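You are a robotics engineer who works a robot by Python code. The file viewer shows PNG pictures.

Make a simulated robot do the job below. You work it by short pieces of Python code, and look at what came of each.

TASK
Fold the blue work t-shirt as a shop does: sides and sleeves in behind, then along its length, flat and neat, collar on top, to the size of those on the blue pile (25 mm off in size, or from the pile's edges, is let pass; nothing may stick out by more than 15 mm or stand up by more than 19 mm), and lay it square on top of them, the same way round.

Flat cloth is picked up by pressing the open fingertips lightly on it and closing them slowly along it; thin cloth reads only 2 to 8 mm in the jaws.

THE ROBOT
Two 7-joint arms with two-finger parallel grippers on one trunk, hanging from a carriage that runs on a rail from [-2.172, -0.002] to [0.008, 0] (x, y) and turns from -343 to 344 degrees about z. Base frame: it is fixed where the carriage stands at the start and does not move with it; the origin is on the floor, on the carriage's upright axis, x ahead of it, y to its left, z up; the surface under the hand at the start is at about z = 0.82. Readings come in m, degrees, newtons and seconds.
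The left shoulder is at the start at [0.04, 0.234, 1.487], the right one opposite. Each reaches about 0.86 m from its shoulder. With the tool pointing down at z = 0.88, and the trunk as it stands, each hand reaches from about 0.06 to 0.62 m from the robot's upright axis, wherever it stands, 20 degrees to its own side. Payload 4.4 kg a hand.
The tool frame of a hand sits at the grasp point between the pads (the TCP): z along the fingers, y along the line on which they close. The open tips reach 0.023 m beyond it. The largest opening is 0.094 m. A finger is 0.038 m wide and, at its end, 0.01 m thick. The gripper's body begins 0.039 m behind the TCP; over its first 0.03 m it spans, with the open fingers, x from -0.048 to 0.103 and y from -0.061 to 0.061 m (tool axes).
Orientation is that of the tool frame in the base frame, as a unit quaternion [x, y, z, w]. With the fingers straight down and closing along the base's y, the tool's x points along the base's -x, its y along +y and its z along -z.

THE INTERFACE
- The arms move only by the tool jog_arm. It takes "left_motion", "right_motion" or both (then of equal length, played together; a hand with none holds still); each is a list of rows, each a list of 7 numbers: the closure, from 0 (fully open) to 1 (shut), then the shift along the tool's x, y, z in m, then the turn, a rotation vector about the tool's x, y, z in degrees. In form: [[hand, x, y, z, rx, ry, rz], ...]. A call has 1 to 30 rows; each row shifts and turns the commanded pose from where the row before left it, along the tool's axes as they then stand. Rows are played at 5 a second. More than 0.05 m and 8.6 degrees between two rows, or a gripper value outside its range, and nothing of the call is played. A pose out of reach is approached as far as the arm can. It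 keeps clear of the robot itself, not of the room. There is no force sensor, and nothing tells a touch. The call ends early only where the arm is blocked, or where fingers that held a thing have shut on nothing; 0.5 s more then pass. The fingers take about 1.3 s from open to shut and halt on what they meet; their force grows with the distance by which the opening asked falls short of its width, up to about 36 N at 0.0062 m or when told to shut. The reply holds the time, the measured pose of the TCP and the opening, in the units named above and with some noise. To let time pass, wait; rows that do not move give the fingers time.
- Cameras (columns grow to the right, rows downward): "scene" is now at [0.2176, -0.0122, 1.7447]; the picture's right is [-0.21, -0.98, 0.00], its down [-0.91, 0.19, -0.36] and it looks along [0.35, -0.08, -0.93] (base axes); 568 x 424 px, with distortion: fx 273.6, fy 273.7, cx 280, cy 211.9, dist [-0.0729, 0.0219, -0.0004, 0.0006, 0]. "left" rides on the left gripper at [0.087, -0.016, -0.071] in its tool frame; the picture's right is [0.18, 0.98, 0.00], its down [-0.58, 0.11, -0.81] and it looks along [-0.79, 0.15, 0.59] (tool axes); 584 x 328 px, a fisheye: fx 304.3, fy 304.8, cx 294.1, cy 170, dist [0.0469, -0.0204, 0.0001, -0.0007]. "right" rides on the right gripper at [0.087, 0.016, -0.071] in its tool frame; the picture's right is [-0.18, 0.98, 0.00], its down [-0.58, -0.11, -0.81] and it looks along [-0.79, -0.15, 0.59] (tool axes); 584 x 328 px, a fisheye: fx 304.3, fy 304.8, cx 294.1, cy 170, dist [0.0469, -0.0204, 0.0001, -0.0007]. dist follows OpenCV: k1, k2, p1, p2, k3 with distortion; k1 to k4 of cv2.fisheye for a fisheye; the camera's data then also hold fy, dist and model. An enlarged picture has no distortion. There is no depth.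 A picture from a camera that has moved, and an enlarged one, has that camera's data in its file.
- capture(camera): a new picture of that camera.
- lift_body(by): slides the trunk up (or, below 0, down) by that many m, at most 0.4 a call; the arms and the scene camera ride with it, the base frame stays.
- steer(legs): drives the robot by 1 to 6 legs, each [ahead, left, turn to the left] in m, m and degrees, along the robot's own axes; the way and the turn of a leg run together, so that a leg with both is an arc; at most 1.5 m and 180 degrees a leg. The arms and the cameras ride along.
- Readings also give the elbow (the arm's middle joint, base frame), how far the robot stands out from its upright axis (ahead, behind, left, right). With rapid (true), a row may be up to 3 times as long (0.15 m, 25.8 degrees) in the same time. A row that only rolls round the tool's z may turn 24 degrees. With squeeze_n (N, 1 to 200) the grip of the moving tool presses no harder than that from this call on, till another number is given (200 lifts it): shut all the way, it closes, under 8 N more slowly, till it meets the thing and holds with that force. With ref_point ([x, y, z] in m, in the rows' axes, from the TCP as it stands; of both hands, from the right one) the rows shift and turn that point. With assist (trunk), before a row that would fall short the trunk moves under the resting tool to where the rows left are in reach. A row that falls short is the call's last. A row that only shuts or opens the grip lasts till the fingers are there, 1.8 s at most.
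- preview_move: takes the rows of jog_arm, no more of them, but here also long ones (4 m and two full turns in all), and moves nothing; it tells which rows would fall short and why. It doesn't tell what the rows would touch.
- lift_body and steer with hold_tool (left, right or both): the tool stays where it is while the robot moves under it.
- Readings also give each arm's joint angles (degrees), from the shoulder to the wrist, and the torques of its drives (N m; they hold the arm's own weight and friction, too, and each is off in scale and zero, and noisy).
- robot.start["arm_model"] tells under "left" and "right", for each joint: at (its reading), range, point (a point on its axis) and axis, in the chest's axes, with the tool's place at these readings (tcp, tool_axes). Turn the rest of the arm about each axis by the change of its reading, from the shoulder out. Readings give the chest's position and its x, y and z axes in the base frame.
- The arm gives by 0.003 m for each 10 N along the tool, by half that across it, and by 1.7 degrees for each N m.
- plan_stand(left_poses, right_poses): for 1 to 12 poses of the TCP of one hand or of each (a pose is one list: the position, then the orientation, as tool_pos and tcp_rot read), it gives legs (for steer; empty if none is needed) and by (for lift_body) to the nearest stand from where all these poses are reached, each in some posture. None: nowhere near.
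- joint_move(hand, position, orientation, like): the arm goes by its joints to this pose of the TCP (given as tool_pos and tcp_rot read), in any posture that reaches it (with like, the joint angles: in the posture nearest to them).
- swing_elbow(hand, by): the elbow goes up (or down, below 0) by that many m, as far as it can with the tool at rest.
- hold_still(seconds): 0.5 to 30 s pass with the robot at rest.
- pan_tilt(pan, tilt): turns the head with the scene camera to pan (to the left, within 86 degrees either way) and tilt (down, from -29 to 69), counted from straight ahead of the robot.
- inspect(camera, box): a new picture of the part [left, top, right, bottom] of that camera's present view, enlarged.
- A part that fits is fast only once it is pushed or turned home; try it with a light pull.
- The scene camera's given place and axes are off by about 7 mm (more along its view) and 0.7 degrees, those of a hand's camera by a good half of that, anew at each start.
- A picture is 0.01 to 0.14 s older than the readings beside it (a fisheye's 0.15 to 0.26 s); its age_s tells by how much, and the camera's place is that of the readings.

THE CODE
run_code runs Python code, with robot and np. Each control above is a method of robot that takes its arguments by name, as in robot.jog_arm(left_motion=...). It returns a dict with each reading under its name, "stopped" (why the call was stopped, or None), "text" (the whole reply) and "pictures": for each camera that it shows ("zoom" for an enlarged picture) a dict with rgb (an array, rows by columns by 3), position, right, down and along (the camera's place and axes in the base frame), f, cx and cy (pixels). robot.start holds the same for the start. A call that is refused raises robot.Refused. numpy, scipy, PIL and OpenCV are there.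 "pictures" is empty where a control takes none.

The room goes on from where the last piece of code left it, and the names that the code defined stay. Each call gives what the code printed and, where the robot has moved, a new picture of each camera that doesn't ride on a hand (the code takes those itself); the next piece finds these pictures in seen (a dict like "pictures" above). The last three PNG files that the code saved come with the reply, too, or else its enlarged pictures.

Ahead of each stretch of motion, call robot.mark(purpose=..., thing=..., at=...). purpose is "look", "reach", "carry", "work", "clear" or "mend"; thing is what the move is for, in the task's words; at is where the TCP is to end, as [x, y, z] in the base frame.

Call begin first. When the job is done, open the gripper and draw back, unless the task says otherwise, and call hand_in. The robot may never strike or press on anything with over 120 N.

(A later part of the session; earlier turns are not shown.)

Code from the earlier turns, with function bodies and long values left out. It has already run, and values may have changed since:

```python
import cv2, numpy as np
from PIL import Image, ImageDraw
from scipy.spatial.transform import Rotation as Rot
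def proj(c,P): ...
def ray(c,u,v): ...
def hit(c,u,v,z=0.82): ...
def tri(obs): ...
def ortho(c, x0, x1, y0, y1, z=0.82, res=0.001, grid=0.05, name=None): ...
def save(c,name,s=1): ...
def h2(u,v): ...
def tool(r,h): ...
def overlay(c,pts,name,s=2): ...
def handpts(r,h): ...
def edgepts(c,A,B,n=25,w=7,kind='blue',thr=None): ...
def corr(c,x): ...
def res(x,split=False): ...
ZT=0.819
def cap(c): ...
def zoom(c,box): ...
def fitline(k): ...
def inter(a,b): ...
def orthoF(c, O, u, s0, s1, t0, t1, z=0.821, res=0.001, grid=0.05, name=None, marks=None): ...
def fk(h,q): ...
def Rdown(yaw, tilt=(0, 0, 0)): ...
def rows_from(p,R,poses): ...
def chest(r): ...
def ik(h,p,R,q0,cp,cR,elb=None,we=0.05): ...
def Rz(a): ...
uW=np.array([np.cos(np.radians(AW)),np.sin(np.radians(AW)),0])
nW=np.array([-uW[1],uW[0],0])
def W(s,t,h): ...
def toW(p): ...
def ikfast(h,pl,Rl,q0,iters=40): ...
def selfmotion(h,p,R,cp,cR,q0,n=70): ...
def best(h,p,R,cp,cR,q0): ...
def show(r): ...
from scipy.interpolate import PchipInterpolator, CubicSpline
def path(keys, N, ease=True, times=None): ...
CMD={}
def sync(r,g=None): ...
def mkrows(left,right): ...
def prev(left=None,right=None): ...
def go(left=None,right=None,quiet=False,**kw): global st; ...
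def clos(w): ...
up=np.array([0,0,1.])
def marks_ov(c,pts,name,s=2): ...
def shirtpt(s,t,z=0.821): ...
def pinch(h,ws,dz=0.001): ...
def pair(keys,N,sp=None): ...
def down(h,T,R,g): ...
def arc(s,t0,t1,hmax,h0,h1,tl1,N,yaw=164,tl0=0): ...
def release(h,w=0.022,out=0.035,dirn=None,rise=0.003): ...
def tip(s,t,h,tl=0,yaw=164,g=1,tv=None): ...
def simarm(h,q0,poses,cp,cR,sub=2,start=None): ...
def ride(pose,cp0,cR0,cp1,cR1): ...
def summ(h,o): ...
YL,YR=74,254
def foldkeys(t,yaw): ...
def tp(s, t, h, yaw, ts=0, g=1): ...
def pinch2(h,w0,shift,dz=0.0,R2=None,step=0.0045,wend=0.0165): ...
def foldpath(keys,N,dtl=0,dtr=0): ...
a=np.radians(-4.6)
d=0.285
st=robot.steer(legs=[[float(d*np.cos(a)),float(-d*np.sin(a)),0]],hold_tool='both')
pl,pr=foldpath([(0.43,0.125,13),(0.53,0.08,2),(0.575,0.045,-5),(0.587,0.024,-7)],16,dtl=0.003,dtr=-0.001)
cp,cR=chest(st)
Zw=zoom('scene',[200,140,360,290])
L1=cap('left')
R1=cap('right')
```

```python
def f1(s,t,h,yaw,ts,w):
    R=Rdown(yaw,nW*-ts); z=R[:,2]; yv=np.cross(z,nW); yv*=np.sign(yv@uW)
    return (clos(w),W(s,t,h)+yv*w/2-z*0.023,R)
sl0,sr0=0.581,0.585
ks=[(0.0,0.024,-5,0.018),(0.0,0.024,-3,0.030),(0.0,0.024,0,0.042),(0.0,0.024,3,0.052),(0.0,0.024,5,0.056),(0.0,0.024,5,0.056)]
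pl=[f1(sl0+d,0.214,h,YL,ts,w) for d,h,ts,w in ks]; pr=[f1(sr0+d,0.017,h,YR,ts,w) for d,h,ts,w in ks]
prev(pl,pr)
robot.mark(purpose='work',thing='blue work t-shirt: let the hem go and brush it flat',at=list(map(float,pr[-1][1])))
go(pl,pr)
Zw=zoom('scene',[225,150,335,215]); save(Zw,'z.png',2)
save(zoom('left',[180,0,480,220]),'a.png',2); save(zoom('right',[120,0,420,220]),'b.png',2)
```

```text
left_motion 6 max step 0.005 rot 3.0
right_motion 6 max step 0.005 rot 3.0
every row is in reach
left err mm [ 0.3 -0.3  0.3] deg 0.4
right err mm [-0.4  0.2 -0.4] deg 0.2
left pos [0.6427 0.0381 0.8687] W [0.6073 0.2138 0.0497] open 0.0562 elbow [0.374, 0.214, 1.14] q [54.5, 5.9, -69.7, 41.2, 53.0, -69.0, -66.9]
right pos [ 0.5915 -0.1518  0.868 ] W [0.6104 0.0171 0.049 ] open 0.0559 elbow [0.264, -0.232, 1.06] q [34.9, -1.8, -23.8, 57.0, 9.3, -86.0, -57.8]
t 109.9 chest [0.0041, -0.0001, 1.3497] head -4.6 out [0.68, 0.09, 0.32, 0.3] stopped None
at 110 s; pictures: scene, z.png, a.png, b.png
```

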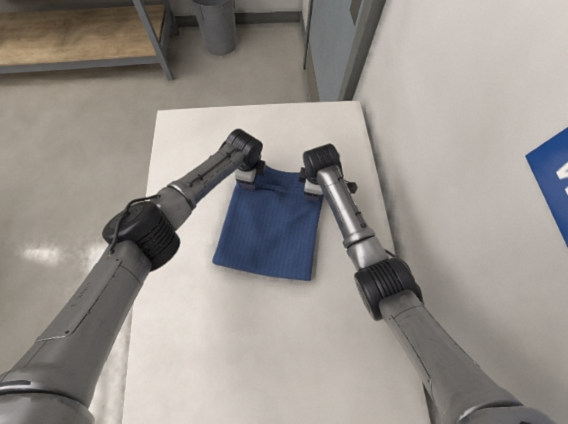

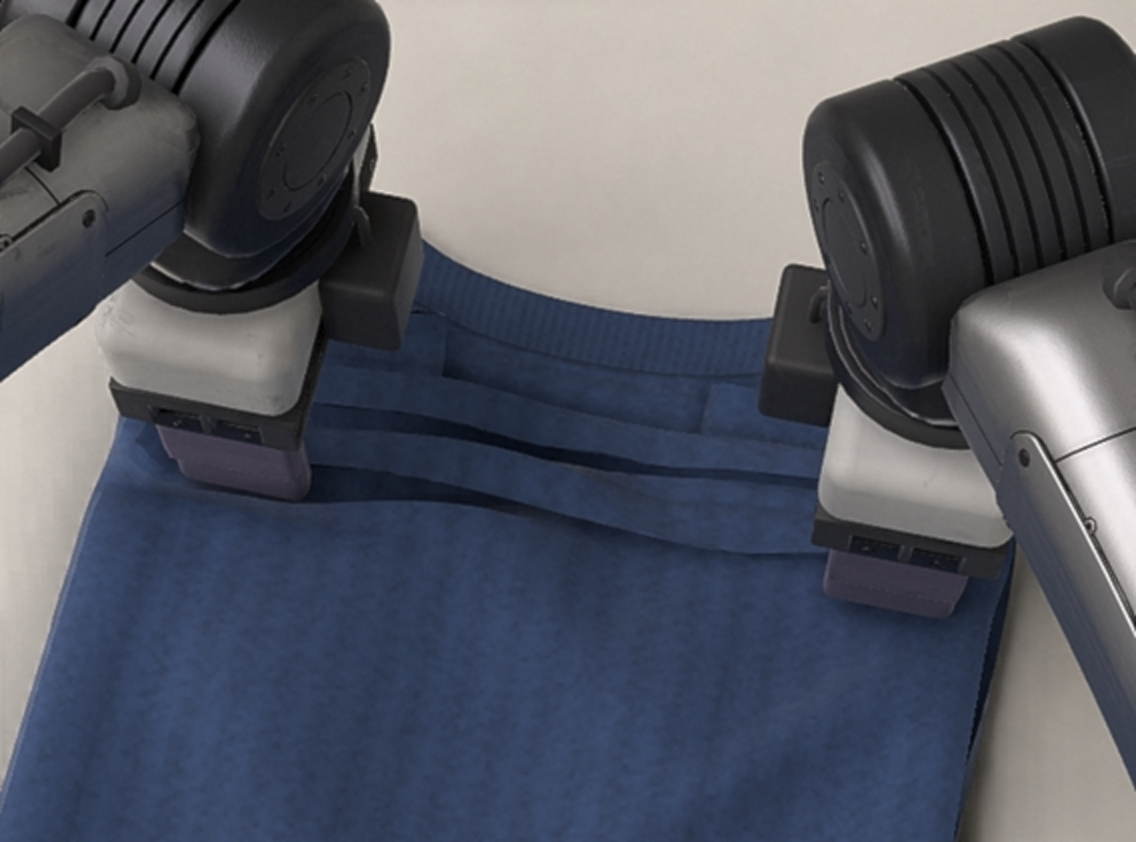

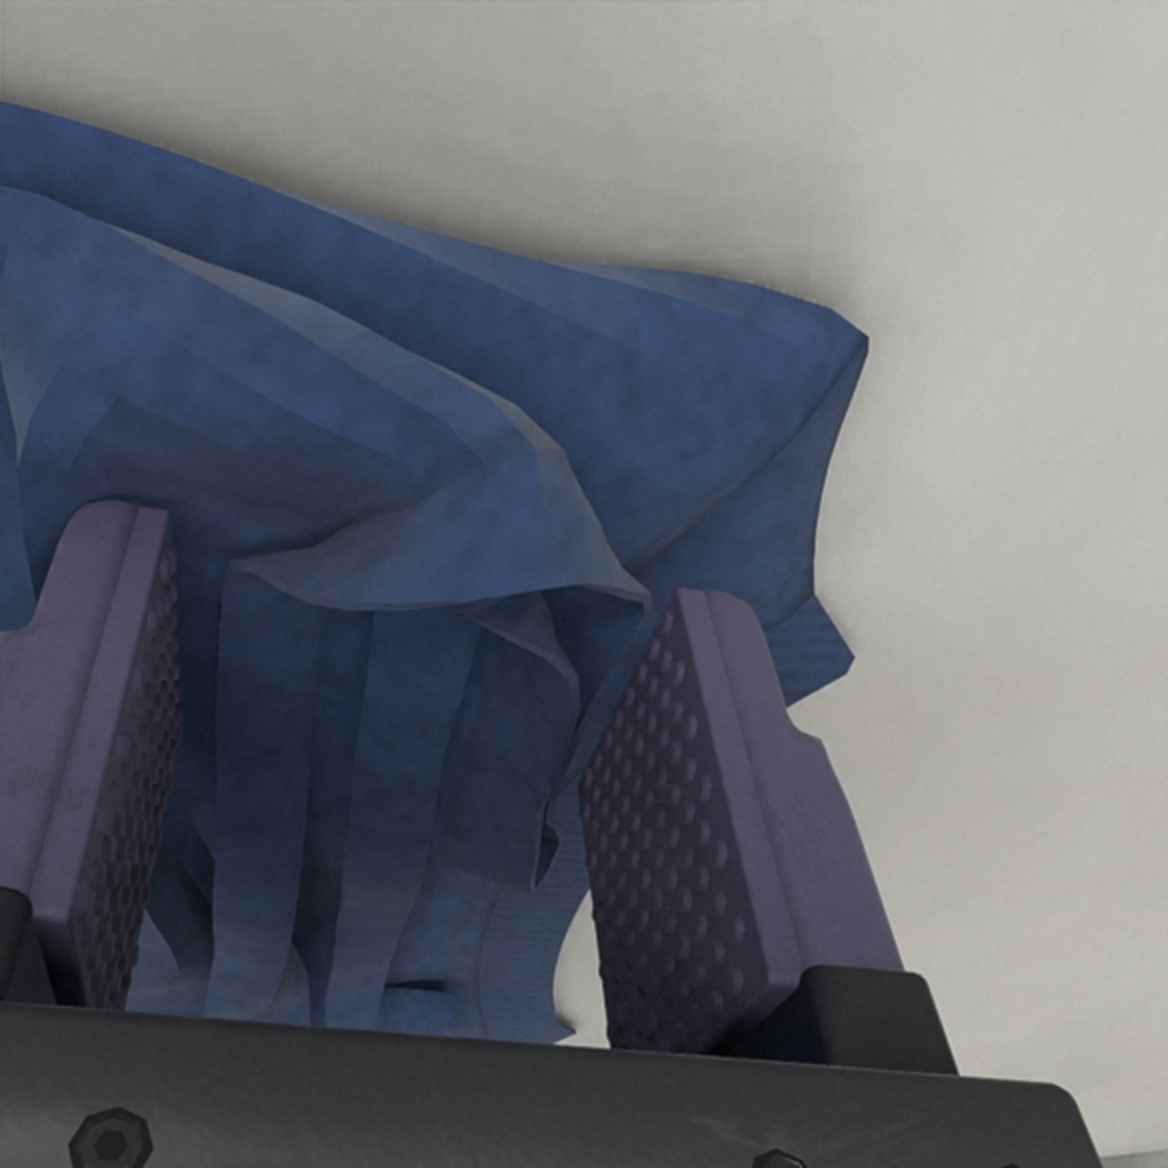

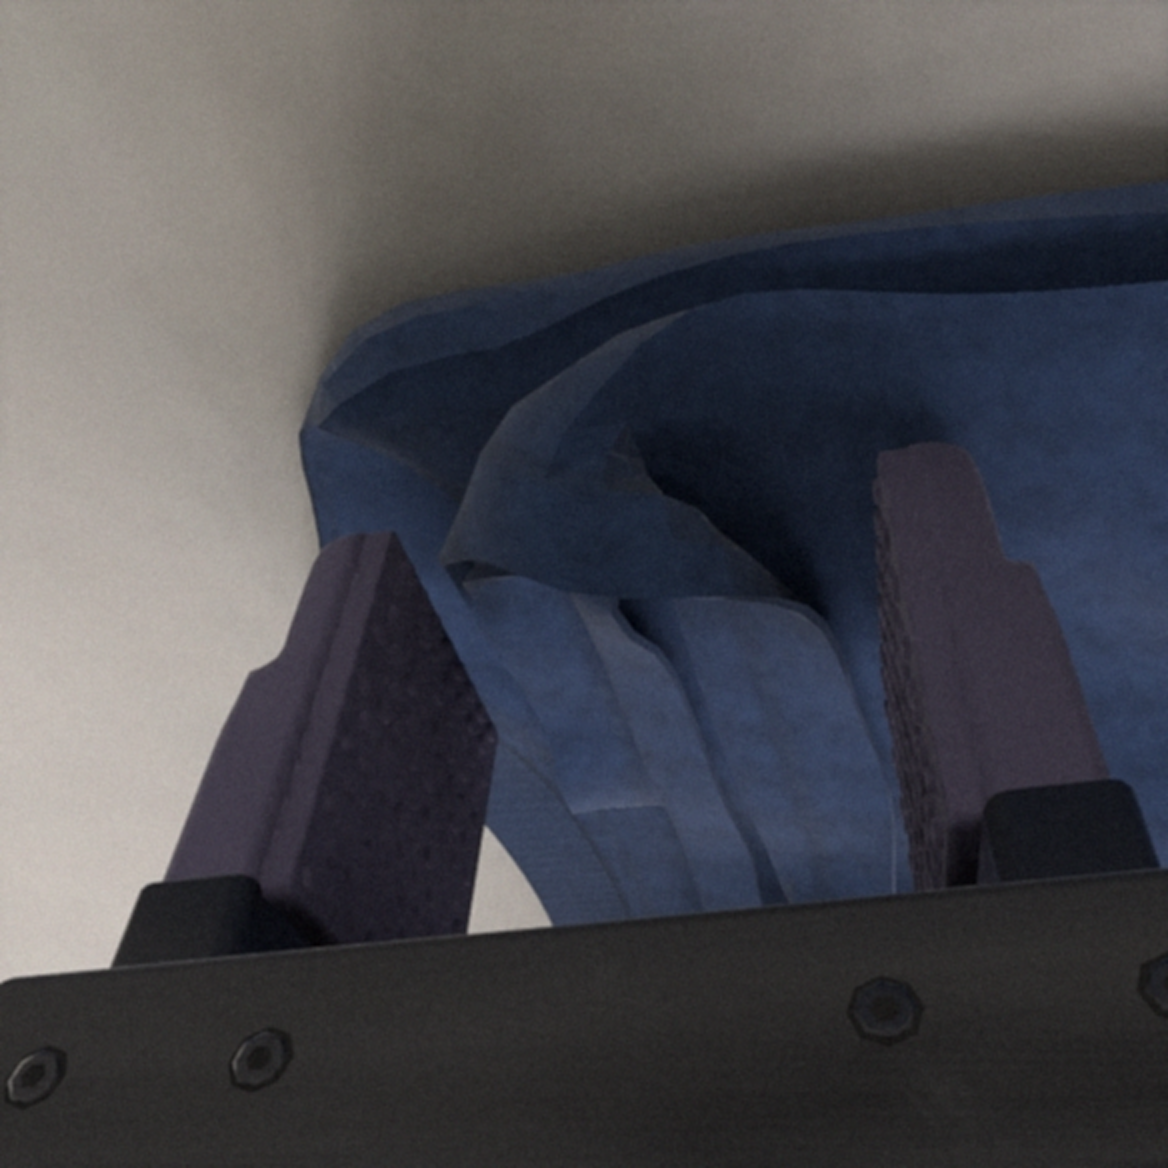

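```python
ks=[(0.583,0.0205,6),(0.590,0.020,8),(0.597,0.022,10),(0.605,0.025,12),(0.613,0.026,13),(0.621,0.024,14),(0.628,0.020,14),(0.634,0.016,14),(0.636,0.0125,14),(0.636,0.0115,14)]
pl=[f1(s,0.214,h,YL,ts,0.056) for s,h,ts in ks]; pr=[f1(s+0.001,0.017,h-0.001,YR,ts,0.056) for s,h,ts in ks]
prev(pl,pr)
go(pl,pr)
Zw=zoom('scene',[225,150,335,215]); save(Zw,'z.png',2)
save(zoom('left',[100,0,400,220]),'a.png',2); save(zoom('right',[180,0,480,220]),'b.png',2)
```

```text
left_motion 10 max step 0.008 rot 2.0
right_motion 10 max step 0.008 rot 2.0
every row is in reach
left err mm [-1.6  0.1  2.6] deg 0.3
right err mm [0.  0.6 1.7] deg 0.2
left pos [0.6895 0.0245 0.8622] W [0.656  0.2136 0.0432] open 0.0562 elbow [0.378, 0.13, 1.171] q [59.0, -7.1, -65.9, 11.8, 53.6, -51.6, -80.6]
right pos [ 0.6378 -0.1646  0.8603] W [0.6585 0.0176 0.0413] open 0.0559 elbow [0.289, -0.228, 1.082] q [40.1, -2.6, -24.9, 45.7, 6.5, -72.1, -57.7]
t 112.6 chest [0.0042, -0.0003, 1.3497] head -4.6 out [0.73, 0.09, 0.3, 0.3] stopped None
at 113 s; pictures: scene, z.png, a.png, b.png
```

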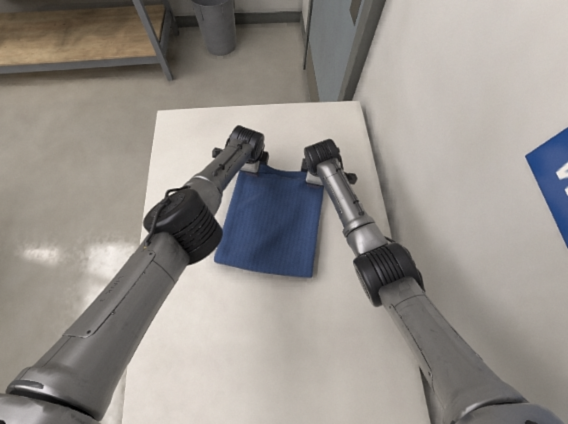

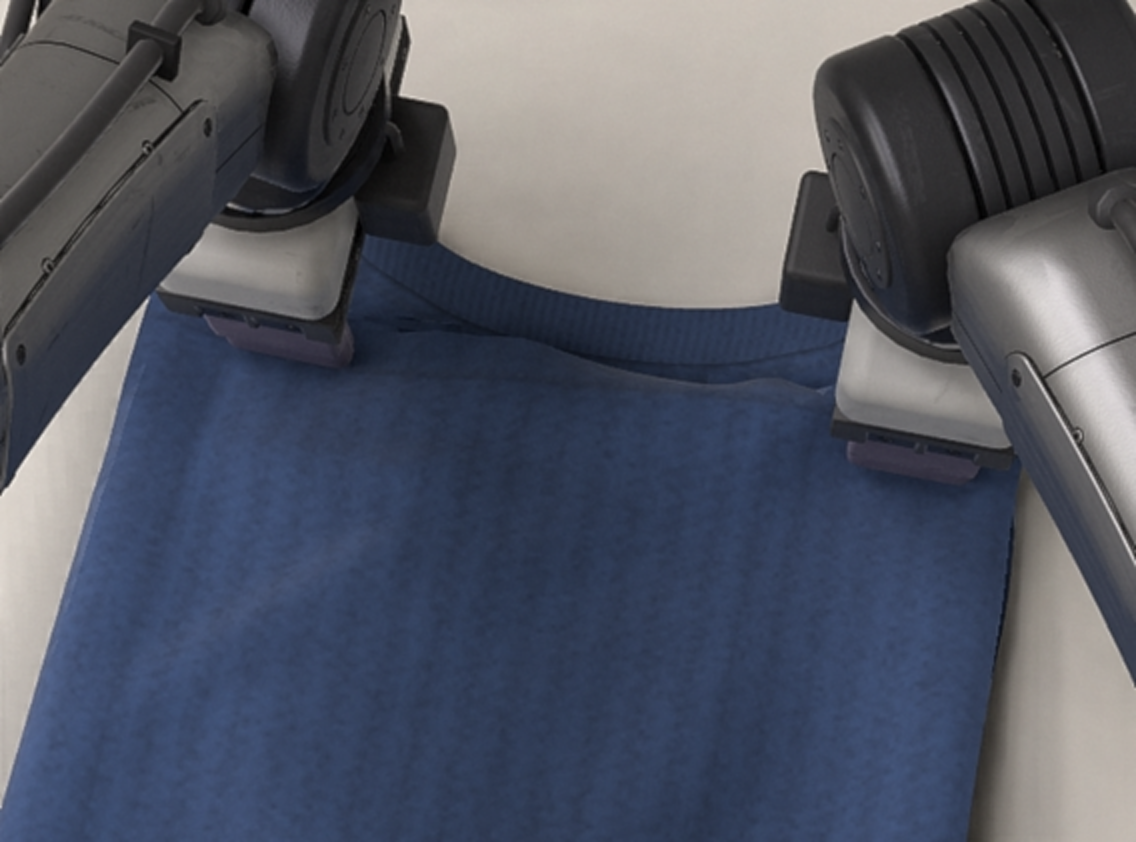

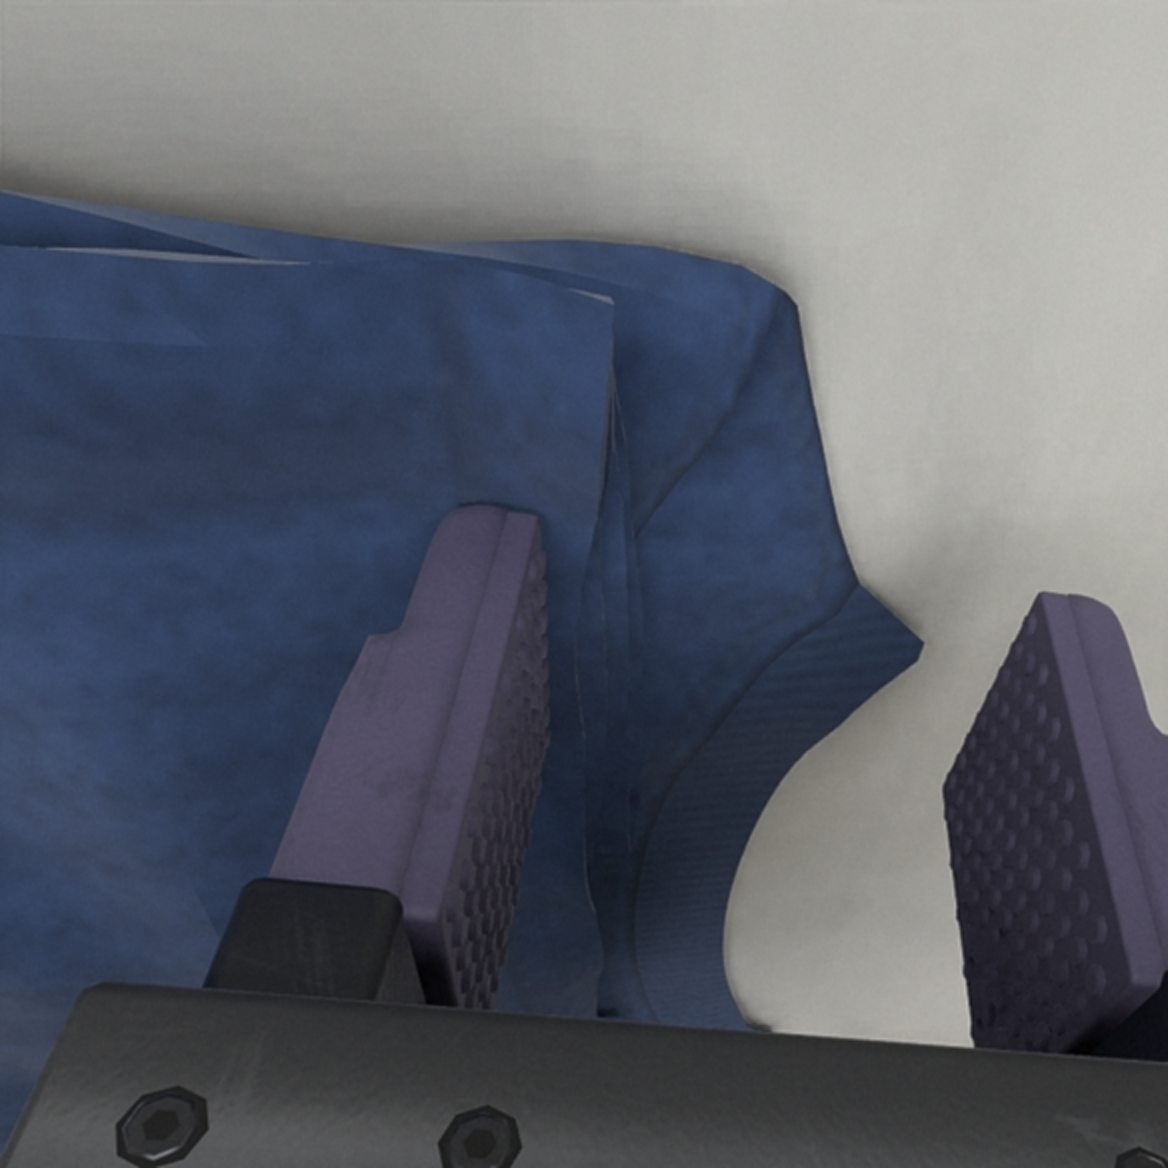

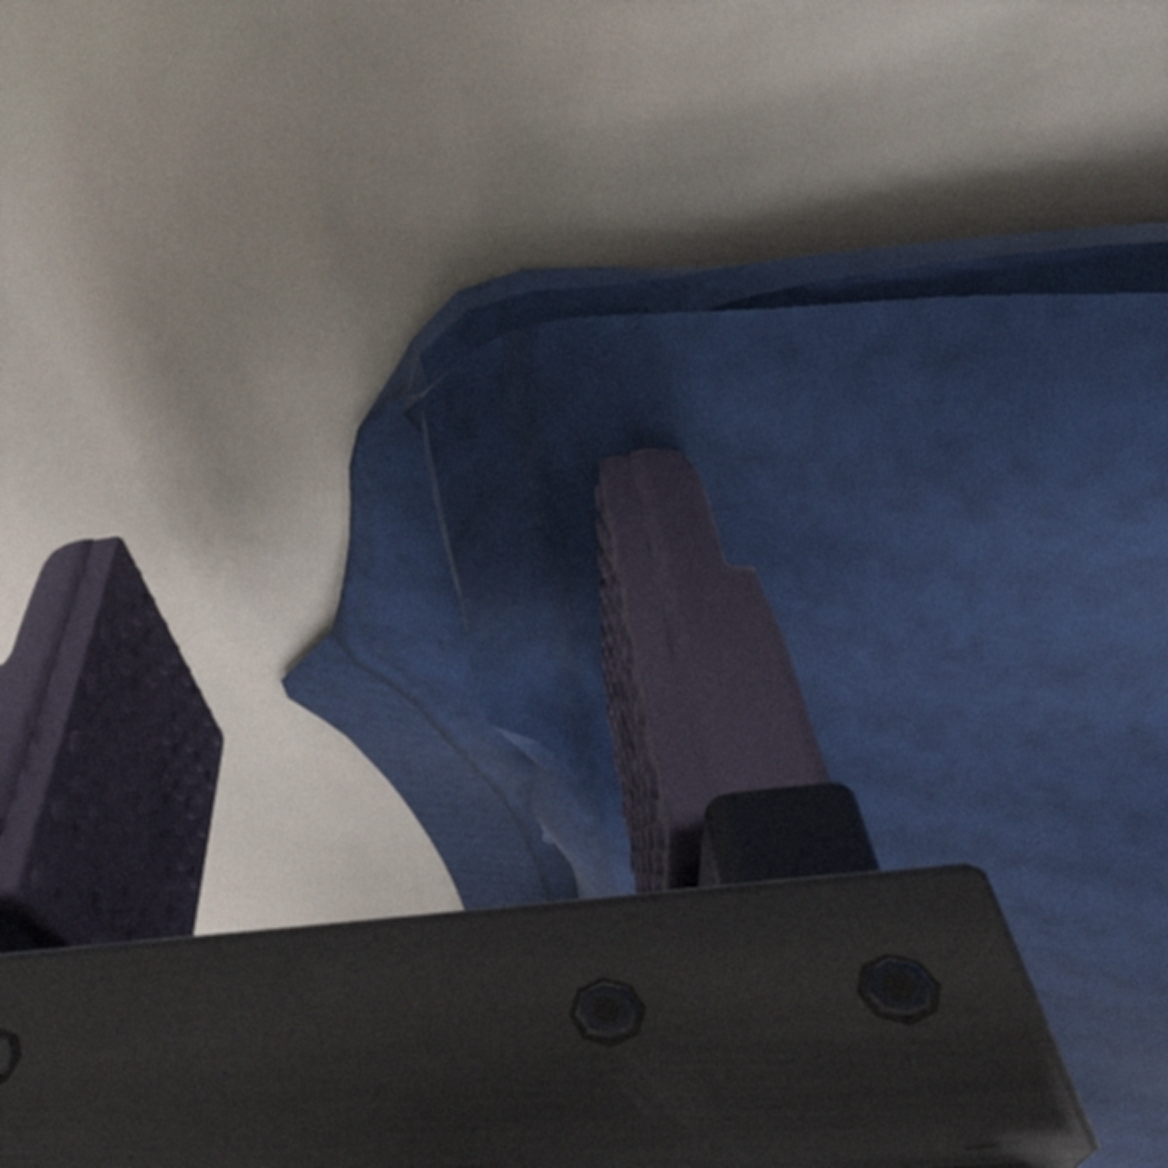

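```python
robot.mark(purpose='clear',thing='blue work t-shirt',at=list(map(float,W(0.56,0.0,0.11))))
def upaway(h,t,yaw):
    g,p,R=CMD[h]
    return [(g,p+up*0.008-uW*0.001,R),(g,p+up*0.025-uW*0.008,R)]+path([(g,p+up*0.025-uW*0.008,R),(0.15,W(0.61,t,0.10),Rdown(yaw,nW*-8)),(0.0,W(0.55,t,0.11),Rdown(yaw))],6,ease=False)
pl=upaway('left',0.222,YL); pr=upaway('right',0.016,YR)
prev(pl,pr); go(pl,pr)
Zw=zoom('scene',[200,140,360,290]); save(Zw,'z.png',2); orthoF(Zw,[0,0],uW[:2],0.25,0.72,-0.1,0.35,z=0.830,name='o.png',res=0.0006,grid=0.02);
L1=cap('left'); R1=cap('right')
Image.fromarray(cv2.resize(np.vstack([L1['rgb'],R1['rgb']]),None,fx=1.7,fy=1.7,interpolation=cv2.INTER_CUBIC)).save('a.png')
```

```text
left_motion 8 max step 0.021 rot 2.5
right_motion 8 max step 0.021 rot 2.5
every row is in reach
left err mm [-2.2 -0.2  2.2] deg 0.2
right err mm [-0.7 -0.3 -0.7] deg 0.1
left pos [0.5877 0.0616 0.9312] W [0.548  0.2212 0.1122] open 0.094 elbow [0.37, 0.3, 1.146] q [54.2, 19.1, -71.2, 70.5, 56.5, -83.9, -53.8]
right pos [ 0.5324 -0.1365  0.9283] W [0.5494 0.0155 0.1093] open 0.094 elbow [0.225, -0.234, 1.032] q [27.7, -1.2, -22.4, 79.6, 9.6, -105.5, -55.6]
t 114.7 chest [0.0039, -0.0002, 1.35] head -4.6 out [0.64, 0.09, 0.41, 0.3] stopped None
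at 115 s; pictures: scene, z.png, o.png, a.png
```

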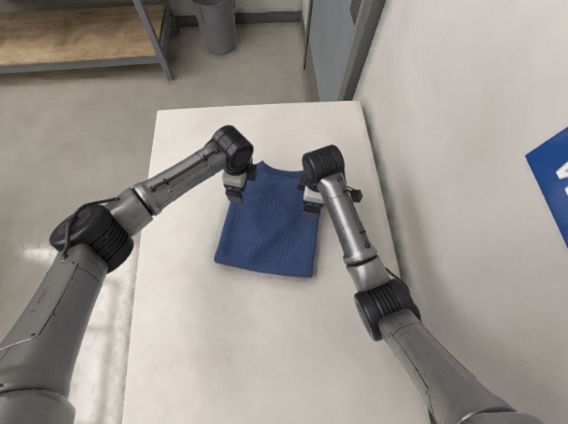

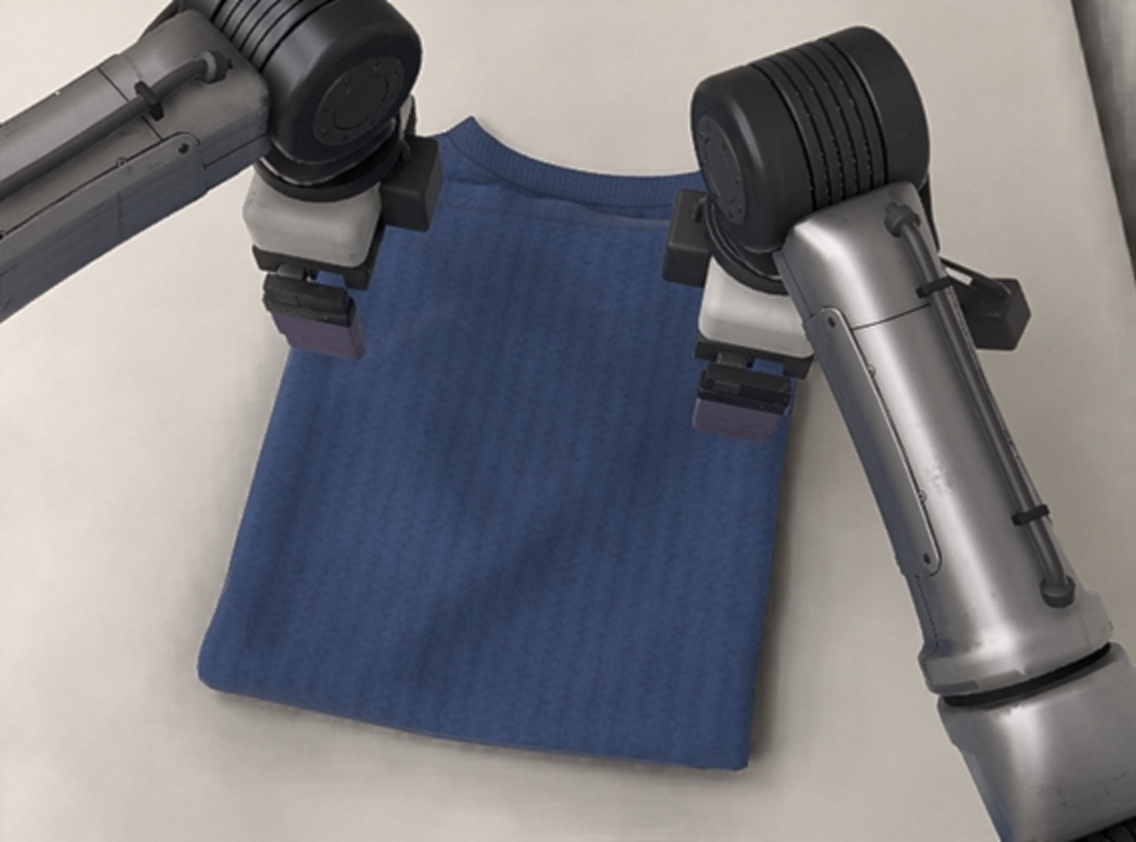

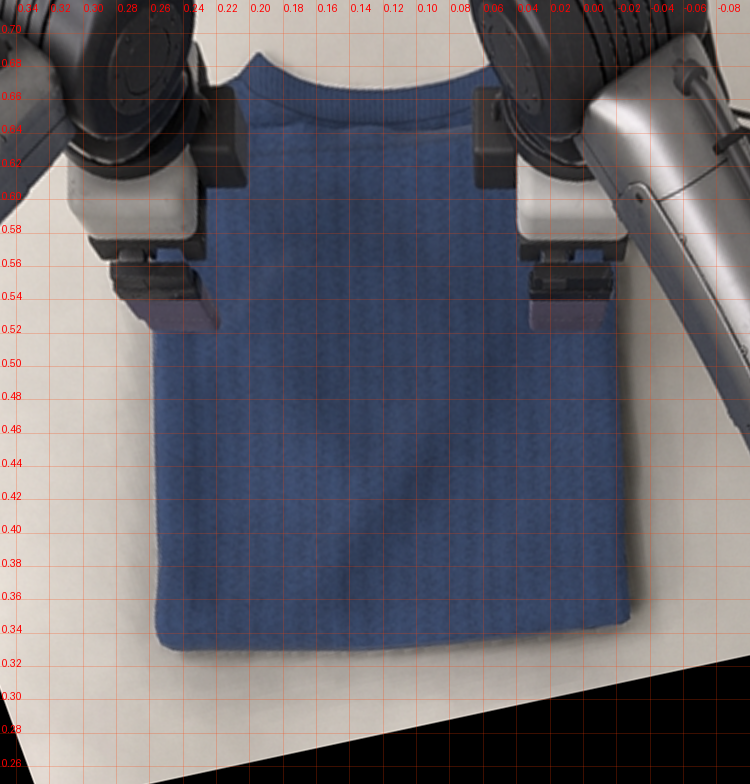

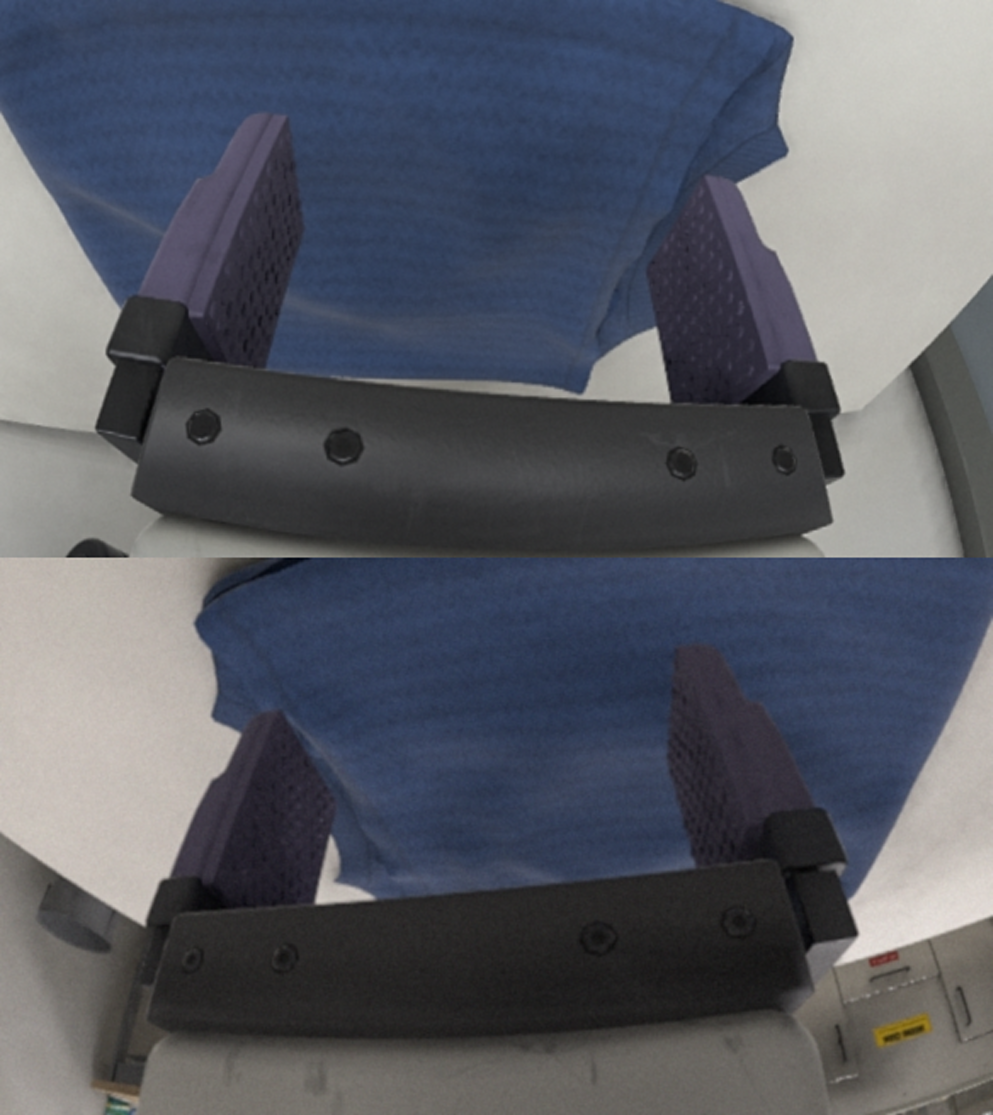

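```python
xv=np.array([1.,0,0]); yv_=np.array([0,1.,0]); YE=0.380
def edgepose(h,x,ytip,ztip,tl,g=0.5,yaw=0):
    # fingers point toward -y, tl degrees from straight down; cameras outward; yaw turns the fingers inward
    R=Rz(yaw*(1 if h=='left' else -1))@Rdown(180 if h=='left' else 0,xv*-tl); return (g,np.array([x,ytip,ztip])-R[:,2]*0.023,R)
print(edgepose('left',0,0.38,0.82,65)[2][:,2])
seed={'left':[50,20,-70,60,50,-70,-50],'right':[50,20,-60,60,40,-70,-50]}
for tl in (55,70,80):
  for hd,xc,zt in ((90,0.10,1.35),(75,0.12,1.35),(75,0.12,1.25),(60,0.16,1.35),(75,0.12,1.42)):
    s=''
    for h,dx in(('left',-0.11),('right',0.11)):
        g,p,R=edgepose(h,xc+dx,YE+0.003,0.822,tl)
        b=best(h,p,R,np.array([0.006,0,zt]),Rz(hd),seed[h])
        s+=' | %s none'%h if b is None else ' | %s m %.0f j%d %s elb %s'%(h,b[0],b[1],np.round(b[2]).astype(int),b[3].round(2))
    print(tl,hd,xc,zt,s)
```

```text
[ 0.     -0.9063 -0.4226]
55 90 0.1 1.35  | left m 20 j2 [  56   -3 -114   36  122  -94  -54] elb [-0.18  0.34  1.13] | right m 25 j6 [  61   20 -117   55  120  -90  -61] elb [0.34 0.35 1.16]
55 75 0.12 1.35  | left m 33 j6 [  58   16 -112   57  126  -82  -45] elb [-0.2   0.42  1.15] | right m 14 j6 [  59   -5 -132   23  127 -101  -79] elb [0.27 0.29 1.14]
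55 75 0.12 1.25  | left m 34 j6 [  69   24 -112   78  129  -81  -34] elb [-0.25  0.45  1.11] | right m 18 j6 [  76    7 -128   58  129  -97  -63] elb [0.36 0.32 1.14]
55 60 0.16 1.35  | left m 39 j6 [  52   31 -101   69  122  -76  -37] elb [-0.19  0.46  1.14] | right none
55 75 0.12 1.42  | left m 28 j2 [  49    5 -111   30  125  -87  -58] elb [-0.14  0.37  1.17] | right none
70 90 0.1 1.35  | left none | right m 7 j3 [  57    6 -140   27  144 -107  -78] elb [0.26 0.34 1.13]
70 75 0.12 1.35  | left m 16 j6 [  55    6 -121   34  143  -99  -58] elb [-0.14  0.39  1.12] | right none
70 75 0.12 1.25  | left m 22 j6 [  65   19 -113   65  141  -93  -42] elb [-0.22  0.44  1.09] | right m 2 j3 [  71   -4 -145   37  147 -112  -75] elb [0.29 0.32 1.1 ]
70 60 0.16 1.35  | left m 25 j5 [  52   24 -108   52  139  -89  -50] elb [-0.15  0.45  1.12] | right none
70 75 0.12 1.42  | left none | right none
80 90 0.1 1.35  | left none | right none
80 75 0.12 1.35  | left none | right none
80 75 0.12 1.25  | left m 12 j5 [  65   14 -120   55  152 -102  -48] elb [-0.19  0.43  1.08] | right none
80 60 0.16 1.35  | left m 13 j6 [  49   17 -110   37  146 -102  -56] elb [-0.11  0.43  1.1 ] | right none
80 75 0.12 1.42  | left none | right none
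at 115 s; pictures: none, as the robot has not moved
```

```python
c0=W(0.497,0.117,0)[:2]; HP=0.0318
def slidepose(h,c,ang,hh=HP,off=0.096):
    a=np.radians(ang); n=np.array([-np.sin(a),np.cos(a)]); sg=1 if h=='left' else -1
    return (0.0,np.r_[np.array(c)+n*off*sg,ZT+hh],Rdown(ang+90*sg))
def slidepath(h,ks,N):
    ks=np.array(ks,float); d=np.r_[0,np.cumsum(np.linalg.norm(np.diff(ks*[1,1,0.003],axis=0),axis=1))]; d/=d[-1]
    w=np.ones(N); k=3; w[:k]=np.arange(1,k+1)/(k+1); w[-k:]=np.arange(k,0,-1)/(k+1); a=np.clip(np.cumsum(w)/w.sum(),0,1)
    return [slidepose(h,v[:2],v[2]) for v in PchipInterpolator(d,ks)(a)]
def simturn(h,q,pose,cpa,hda,cpb,hdb,n=14):
    out=[]
    for f in np.linspace(0,1,n+1)[1:]:
        o=simarm(h,q,[pose],np.array(cpa)*(1-f)+np.array(cpb)*f,Rz(hda+(hdb-hda)*f)); q=o[0][0]; out+=o
    return out
cp,cR=chest(st); XC=0.11
for mid,hd2 in (([0.23,0.13,48],85),([0.21,0.15,55],88)):
  print('----',mid,hd2); QS={}
  for h,dx in(('left',-0.11),('right',0.11)):
    o=simarm(h,st[h+'_joint angles'],[slidepose(h,c0,-16)]+slidepath(h,[[*c0,-16],mid],14),cp,cR); print('B',summ(h,o))
    o=simturn(h,o[-1][0],slidepose(h,mid[:2],mid[2]),cp,-4.6,cp,hd2); print('C',summ(h,o))
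    o=simarm(h,o[-1][0],slidepath(h,[mid,[XC,0.243,90]],10),cp,Rz(hd2)); print('D',summ(h,o))
    s0=slidepose(h,[XC,0.243],90)
    ps=path([s0,(0,s0[1]+up*0.05,s0[2]),edgepose(h,XC+dx,0.43,0.90,35),edgepose(h,XC+dx,0.40,0.845,56),edgepose(h,XC+dx,0.36,0.815,58),edgepose(h,XC+dx,0.383,0.82,58)],20)
    o=simarm(h,o[-1][0],ps,cp,Rz(hd2)); print('E',summ(h,o),o[-1][2][3].round(2)); QS[h]=o[-1][0]
```

```text
---- [0.23, 0.13, 48] 85
B left err 0.000 elbow ymin 0.310 zmin 1.08 margins [ 66  43  73  13 112  33 121] end q [  0  52 -70 131  15 -81  38]
C left err 0.000 elbow ymin 0.249 zmin 1.02 margins [ 70  21  51  15 132  22 141] end q [ 32  -2 -96  93  32 -91 -29]
D left err 0.000 elbow ymin 0.221 zmin 1.02 margins [ 90  22  52  34 132  21 144] end q [ 24  20 -82 110  27 -93  -1]
E left err 0.000 elbow ymin 0.223 zmin 1.02 margins [ 91  23  65  26  86   3 122] end q [  41    0  -64   37   78 -110  -50] [-0.17  0.31  1.08]
B right err 0.000 elbow ymin -0.230 zmin 0.99 margins [ 76  20  88  51 156  15  89] end q [  10   -3  -59   92    7 -100  -83]
C right err 0.000 elbow ymin -0.260 zmin 0.98 margins [ 15  23  92  12 152  13  92] end q [-51  22  -2 132  12 -79 -37]
D right err 0.000 elbow ymin -0.237 zmin 1.00 margins [ 16  45 119  12 152  17 112] end q [-13  22 -28 120  12 -98 -60]
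E right err 0.000 elbow ymin -0.044 zmin 0.99 margins [ 53  36  72  16  82   1 107] end q [  45   13  -75   42   81 -113  -65] [0.32 0.28 1.09]
---- [0.21, 0.15, 55] 88
B left err 0.000 elbow ymin 0.310 zmin 1.08 margins [ 60  43  73  12 112  33 121] end q [ -6  53 -70 132  11 -79  45]
C left err 0.000 elbow ymin 0.238 zmin 1.02 margins [ 65  23  52  13 133  22 134] end q [ 31   0 -95  96  31 -92 -26]
D left err 0.000 elbow ymin 0.209 zmin 1.02 margins [ 91  24  53  35 133  21 146] end q [ 25  18 -83 109  27 -94  -4]
E left err 0.000 elbow ymin 0.210 zmin 1.02 margins [ 91  17  64  27  88   3 118] end q [  43   -6  -65   29   75 -110  -54] [-0.16  0.31  1.09]
B right err 0.000 elbow ymin -0.229 zmin 0.99 margins [ 77  18  85  53 155  15  86] end q [ 11  -5 -62  90   8 -99 -86]
C right err 0.000 elbow ymin -0.232 zmin 0.98 margins [ 18  21  88  12 153  13  89] end q [-48  23  -5 132  11 -81 -38]
D right err 0.000 elbow ymin -0.204 zmin 1.01 margins [ 19  46 121  12 151  18 114] end q [-15  23 -26 121  13 -97 -58]
E right err 0.000 elbow ymin -0.038 zmin 1.00 margins [ 51  41  75  15  82   1 110] end q [  43   18  -72   47   81 -113  -62] [0.33 0.29 1.09]
at 115 s; pictures: none, as the robot has not moved
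```

```python
robot.mark(purpose='reach',thing='folded t-shirt',at=list(map(float,slidepose('right',c0,-16)[1])))
aL=slidepose('left',c0,-16); aR=slidepose('right',c0,-16)
def down2(h,T,N=7):
    g,p,R=T; return path([CMD[h],(g,p+up*0.03,R),(g,p+up*0.012,R)],N-2,ease=False)+[(g,p+up*0.004,R),(g,p,R)]
go(down2('left',aL),down2('right',aR)); print(st['left_joint torques'],st['right_joint torques'])
L1=cap('left'); R1=cap('right')
Image.fromarray(cv2.resize(np.vstack([L1['rgb'],R1['rgb']]),None,fx=1.7,fy=1.7,interpolation=cv2.INTER_CUBIC)).save('a.png')
mid=[0.21,0.15,55]
pl=slidepath('left',[[*c0,-16],mid],22); pr=slidepath('right',[[*c0,-16],mid],22); prev(pl,pr)
```

```text
left err mm [-1.4 -0.1  3.4] deg 0.3
right err mm [-0.  -0.1  2. ] deg 0.2
left pos [0.5351 0.0677 0.8542] W [0.4957 0.2126 0.0352] open 0.094 elbow [0.337, 0.312, 1.107] q [46.2, 20.5, -73.7, 72.9, 51.2, -77.5, -50.7]
right pos [ 0.4835 -0.1169  0.8528] W [0.497  0.0209 0.0338] open 0.094 elbow [0.176, -0.23, 1.006] q [19.3, -0.9, -25.7, 79.1, 7.5, -96.9, -53.2]
t 116.5 chest [0.0041, -0.0001, 1.3502] head -4.6 out [0.59, 0.09, 0.42, 0.3] stopped None
[15.72, 0.62, 6.15, 4.04, -0.21, 0.15, 0.01] [12.27, -2.88, 0.93, 5.87, -0.03, 0.23, -0.24]
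left_motion 22 max step 0.024 rot 3.7
right_motion 22 max step 0.018 rot 3.7
every row is in reach
at 117 s; pictures: scene, a.png
```

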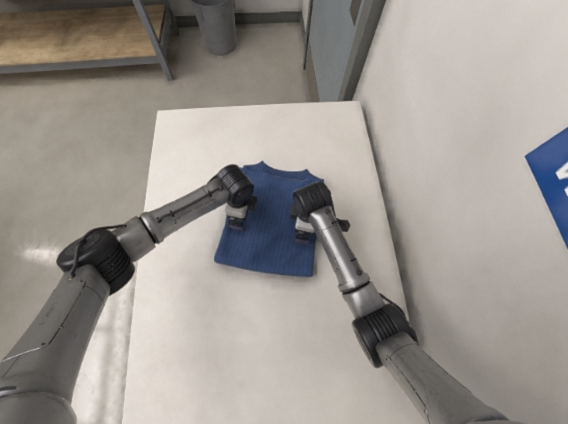

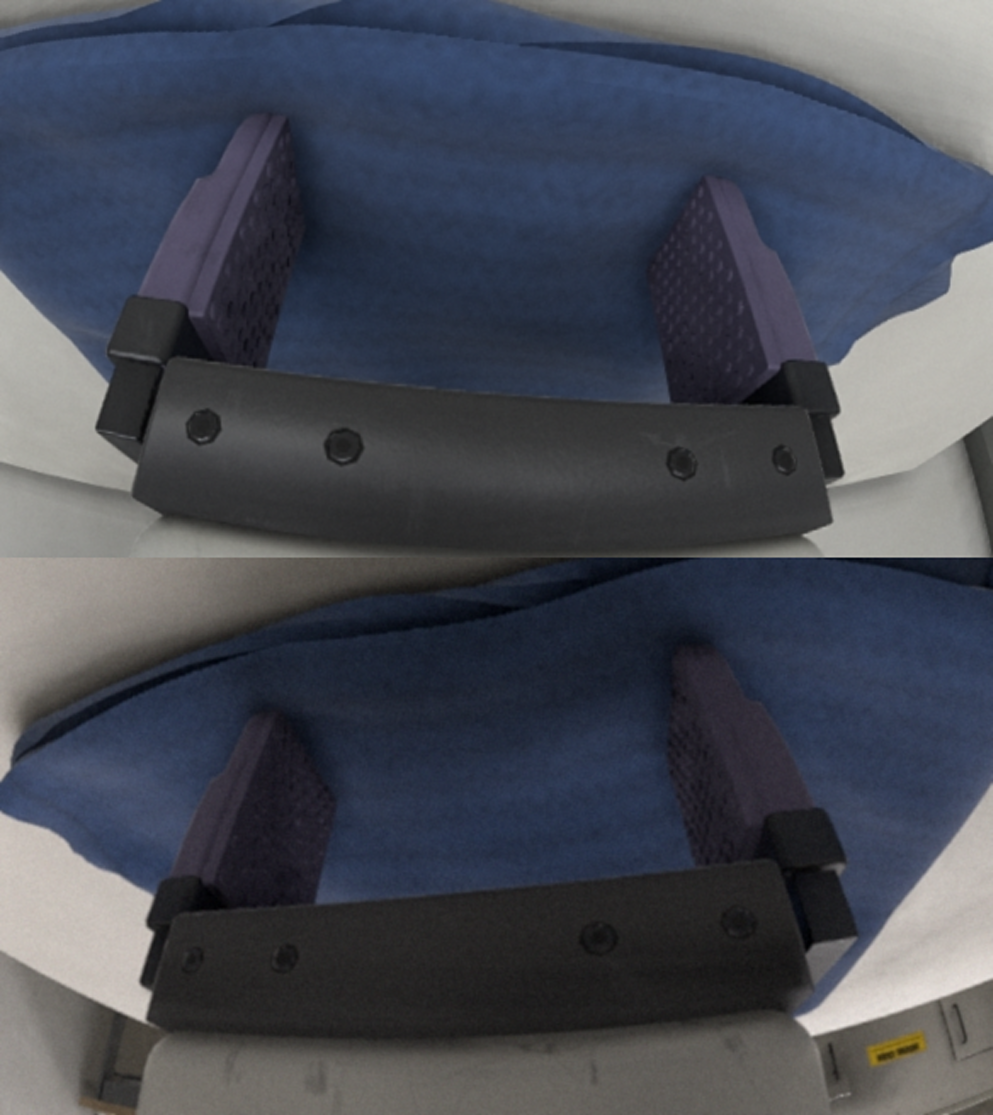

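```python
robot.mark(purpose='carry',thing='folded t-shirt: slide it to the table edge',at=list(map(float,slidepose('right',[XC,0.243],90)[1])))
go(pl[:7],pr[:7])
def packet_frame():
    a=CMD['left'][1][:2]; b=CMD['right'][1][:2]; n=(a-b)/np.linalg.norm(a-b); return (a+b)/2,np.array([n[1],-n[0]])
O,ud=packet_frame(); Zw=zoom('scene',[170,150,370,330]); orthoF(Zw,O,ud,-0.24,0.24,-0.22,0.22,z=0.830,name='o.png',res=0.0006,grid=0.02);
```

```text
left err mm [ 0.5 -0.4  3.7] deg 0.4
right err mm [ 1.4 -0.5  2.3] deg 0.3
left pos [0.416  0.1213 0.8545] W [0.3665 0.2313 0.0355] open 0.094 elbow [0.268, 0.405, 1.088] q [34.3, 35.0, -72.3, 100.6, 43.3, -81.4, -19.0]
right pos [ 0.4322 -0.0702  0.8531] W [0.4348 0.0516 0.0341] open 0.094 elbow [0.149, -0.232, 0.995] q [15.2, 0.5, -35.0, 86.8, 9.0, -99.0, -63.5]
t 118.4 chest [0.0046, -0.0003, 1.3498] head -4.6 out [0.5, 0.09, 0.5, 0.3] stopped None
at 118 s; pictures: scene, o.png
```

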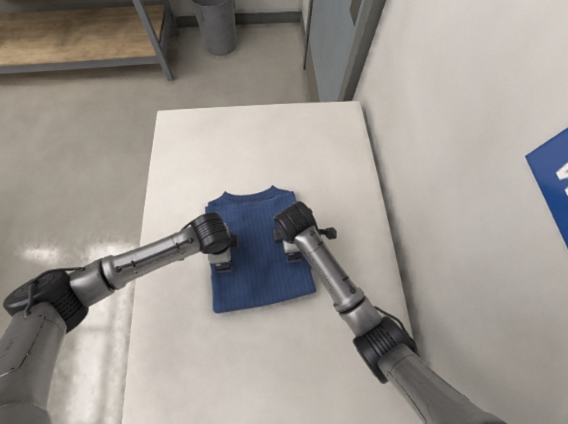

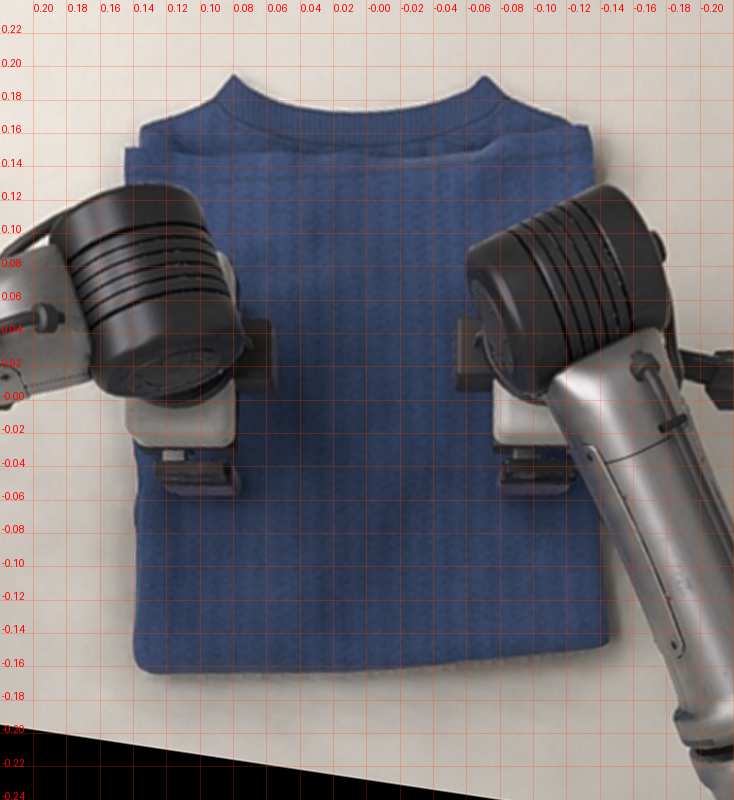

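```python
go(pl[7:],pr[7:])
O,ud=packet_frame(); S=cap('scene'); orthoF(S,O,ud,-0.24,0.24,-0.22,0.22,z=0.830,name='o.png',res=0.0006,grid=0.02);
cp,cR=chest(st)
for h in('left','right'):
    o=simturn(h,st[h+'_joint angles'],CMD[h],cp,-4.6,cp,88); print('C',summ(h,o)); print(np.array([a[2][3] for a in o])[::2].round(2).tolist())
```

```text
left err mm [0.1 0.5 3.5] deg 0.2
right err mm [1.5 0.2 2.1] deg 0.2
left pos [0.1315 0.2056 0.8543] W [0.0697 0.2339 0.0353] open 0.094 elbow [0.073, 0.516, 1.105] q [-5.5, 53.9, -69.6, 132.8, 11.2, -79.5, 45.5]
right pos [0.2901 0.0951 0.8529] W [0.2526 0.1714 0.0339] open 0.094 elbow [0.117, -0.181, 0.989] q [11.4, -5.5, -62.3, 89.8, 7.6, -100.2, -86.2]
t 123.8 chest [0.0045, -0.0002, 1.3492] head -4.6 out [0.37, 0.09, 0.59, 0.3] stopped None
C left err 0.000 elbow ymin 0.238 zmin 1.02 margins [ 65  23  52  13 133  22 134] end q [ 31   0 -95  96  31 -92 -26]
[[0.03, 0.51, 1.09], [-0.04, 0.48, 1.06], [-0.09, 0.44, 1.04], [-0.13, 0.4, 1.03], [-0.16, 0.36, 1.02], [-0.18, 0.31, 1.02], [-0.19, 0.26, 1.02]]
C right err 0.000 elbow ymin -0.232 zmin 0.98 margins [ 18  21  88  12 153  13  89] end q [-48  23  -5 132  11 -81 -38]
[[0.13, -0.19, 0.98], [0.16, -0.21, 0.98], [0.2, -0.22, 0.98], [0.23, -0.23, 0.98], [0.28, -0.23, 1.0], [0.32, -0.23, 1.03], [0.36, -0.22, 1.07]]
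at 124 s; pictures: scene, o.png
```

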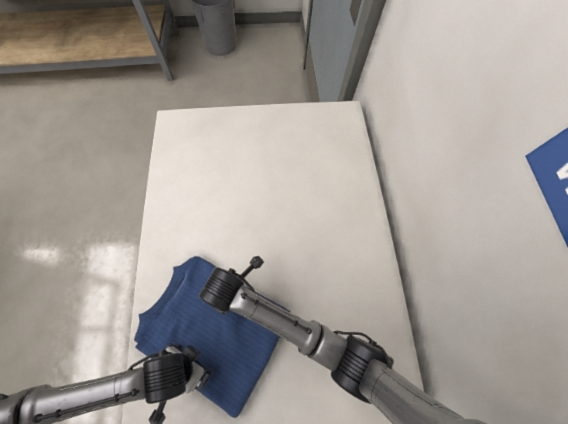

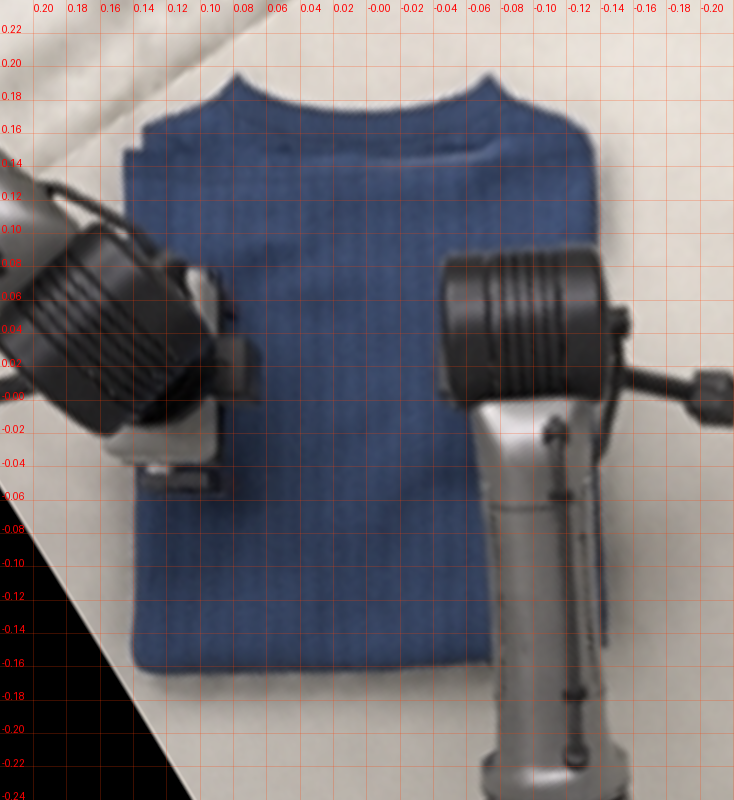

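```python
st=robot.steer(legs=[[0,0,88+4.6]],hold_tool='both'); show(st)
for h in('left','right'):
    p,R=tool(st,h); print(h,((p-CMD[h][1])*1000).round(1),np.degrees(Rot.from_matrix(R.T@CMD[h][2]).magnitude()).round(1),st[h+'_joint torques'])
O,ud=packet_frame(); S=cap('scene'); orthoF(S,O,ud,-0.24,0.24,-0.22,0.22,z=0.830,name='o.png',res=0.0006,grid=0.02);
```

```text
left pos [0.1335 0.2045 0.8542] W [0.072  0.2334 0.0352] open 0.094 elbow [-0.192, 0.245, 1.029] q [31.6, 0.7, -94.8, 96.5, 31.4, -92.2, -25.8]
right pos [0.2897 0.0918 0.853 ] W [0.2532 0.1681 0.034 ] open 0.094 elbow [0.376, -0.214, 1.096] q [-48.0, 23.8, -5.5, 132.1, 11.7, -80.6, -37.5]
t 137.1 chest [0.0041, 0.0002, 1.3497] head 87.0 out [0.31, 0.27, 0.29, 0.46] stopped None
left [ 2.1 -0.6  3.4] 0.8 [8.56, -8.24, 4.68, 5.3, 0.02, -0.01, -0.06]
right [ 1.1 -3.1  2.2] 0.7 [-7.42, 3.6, 1.16, 5.35, 0.08, -0.29, -0.28]
at 137 s; pictures: scene, o.png
```

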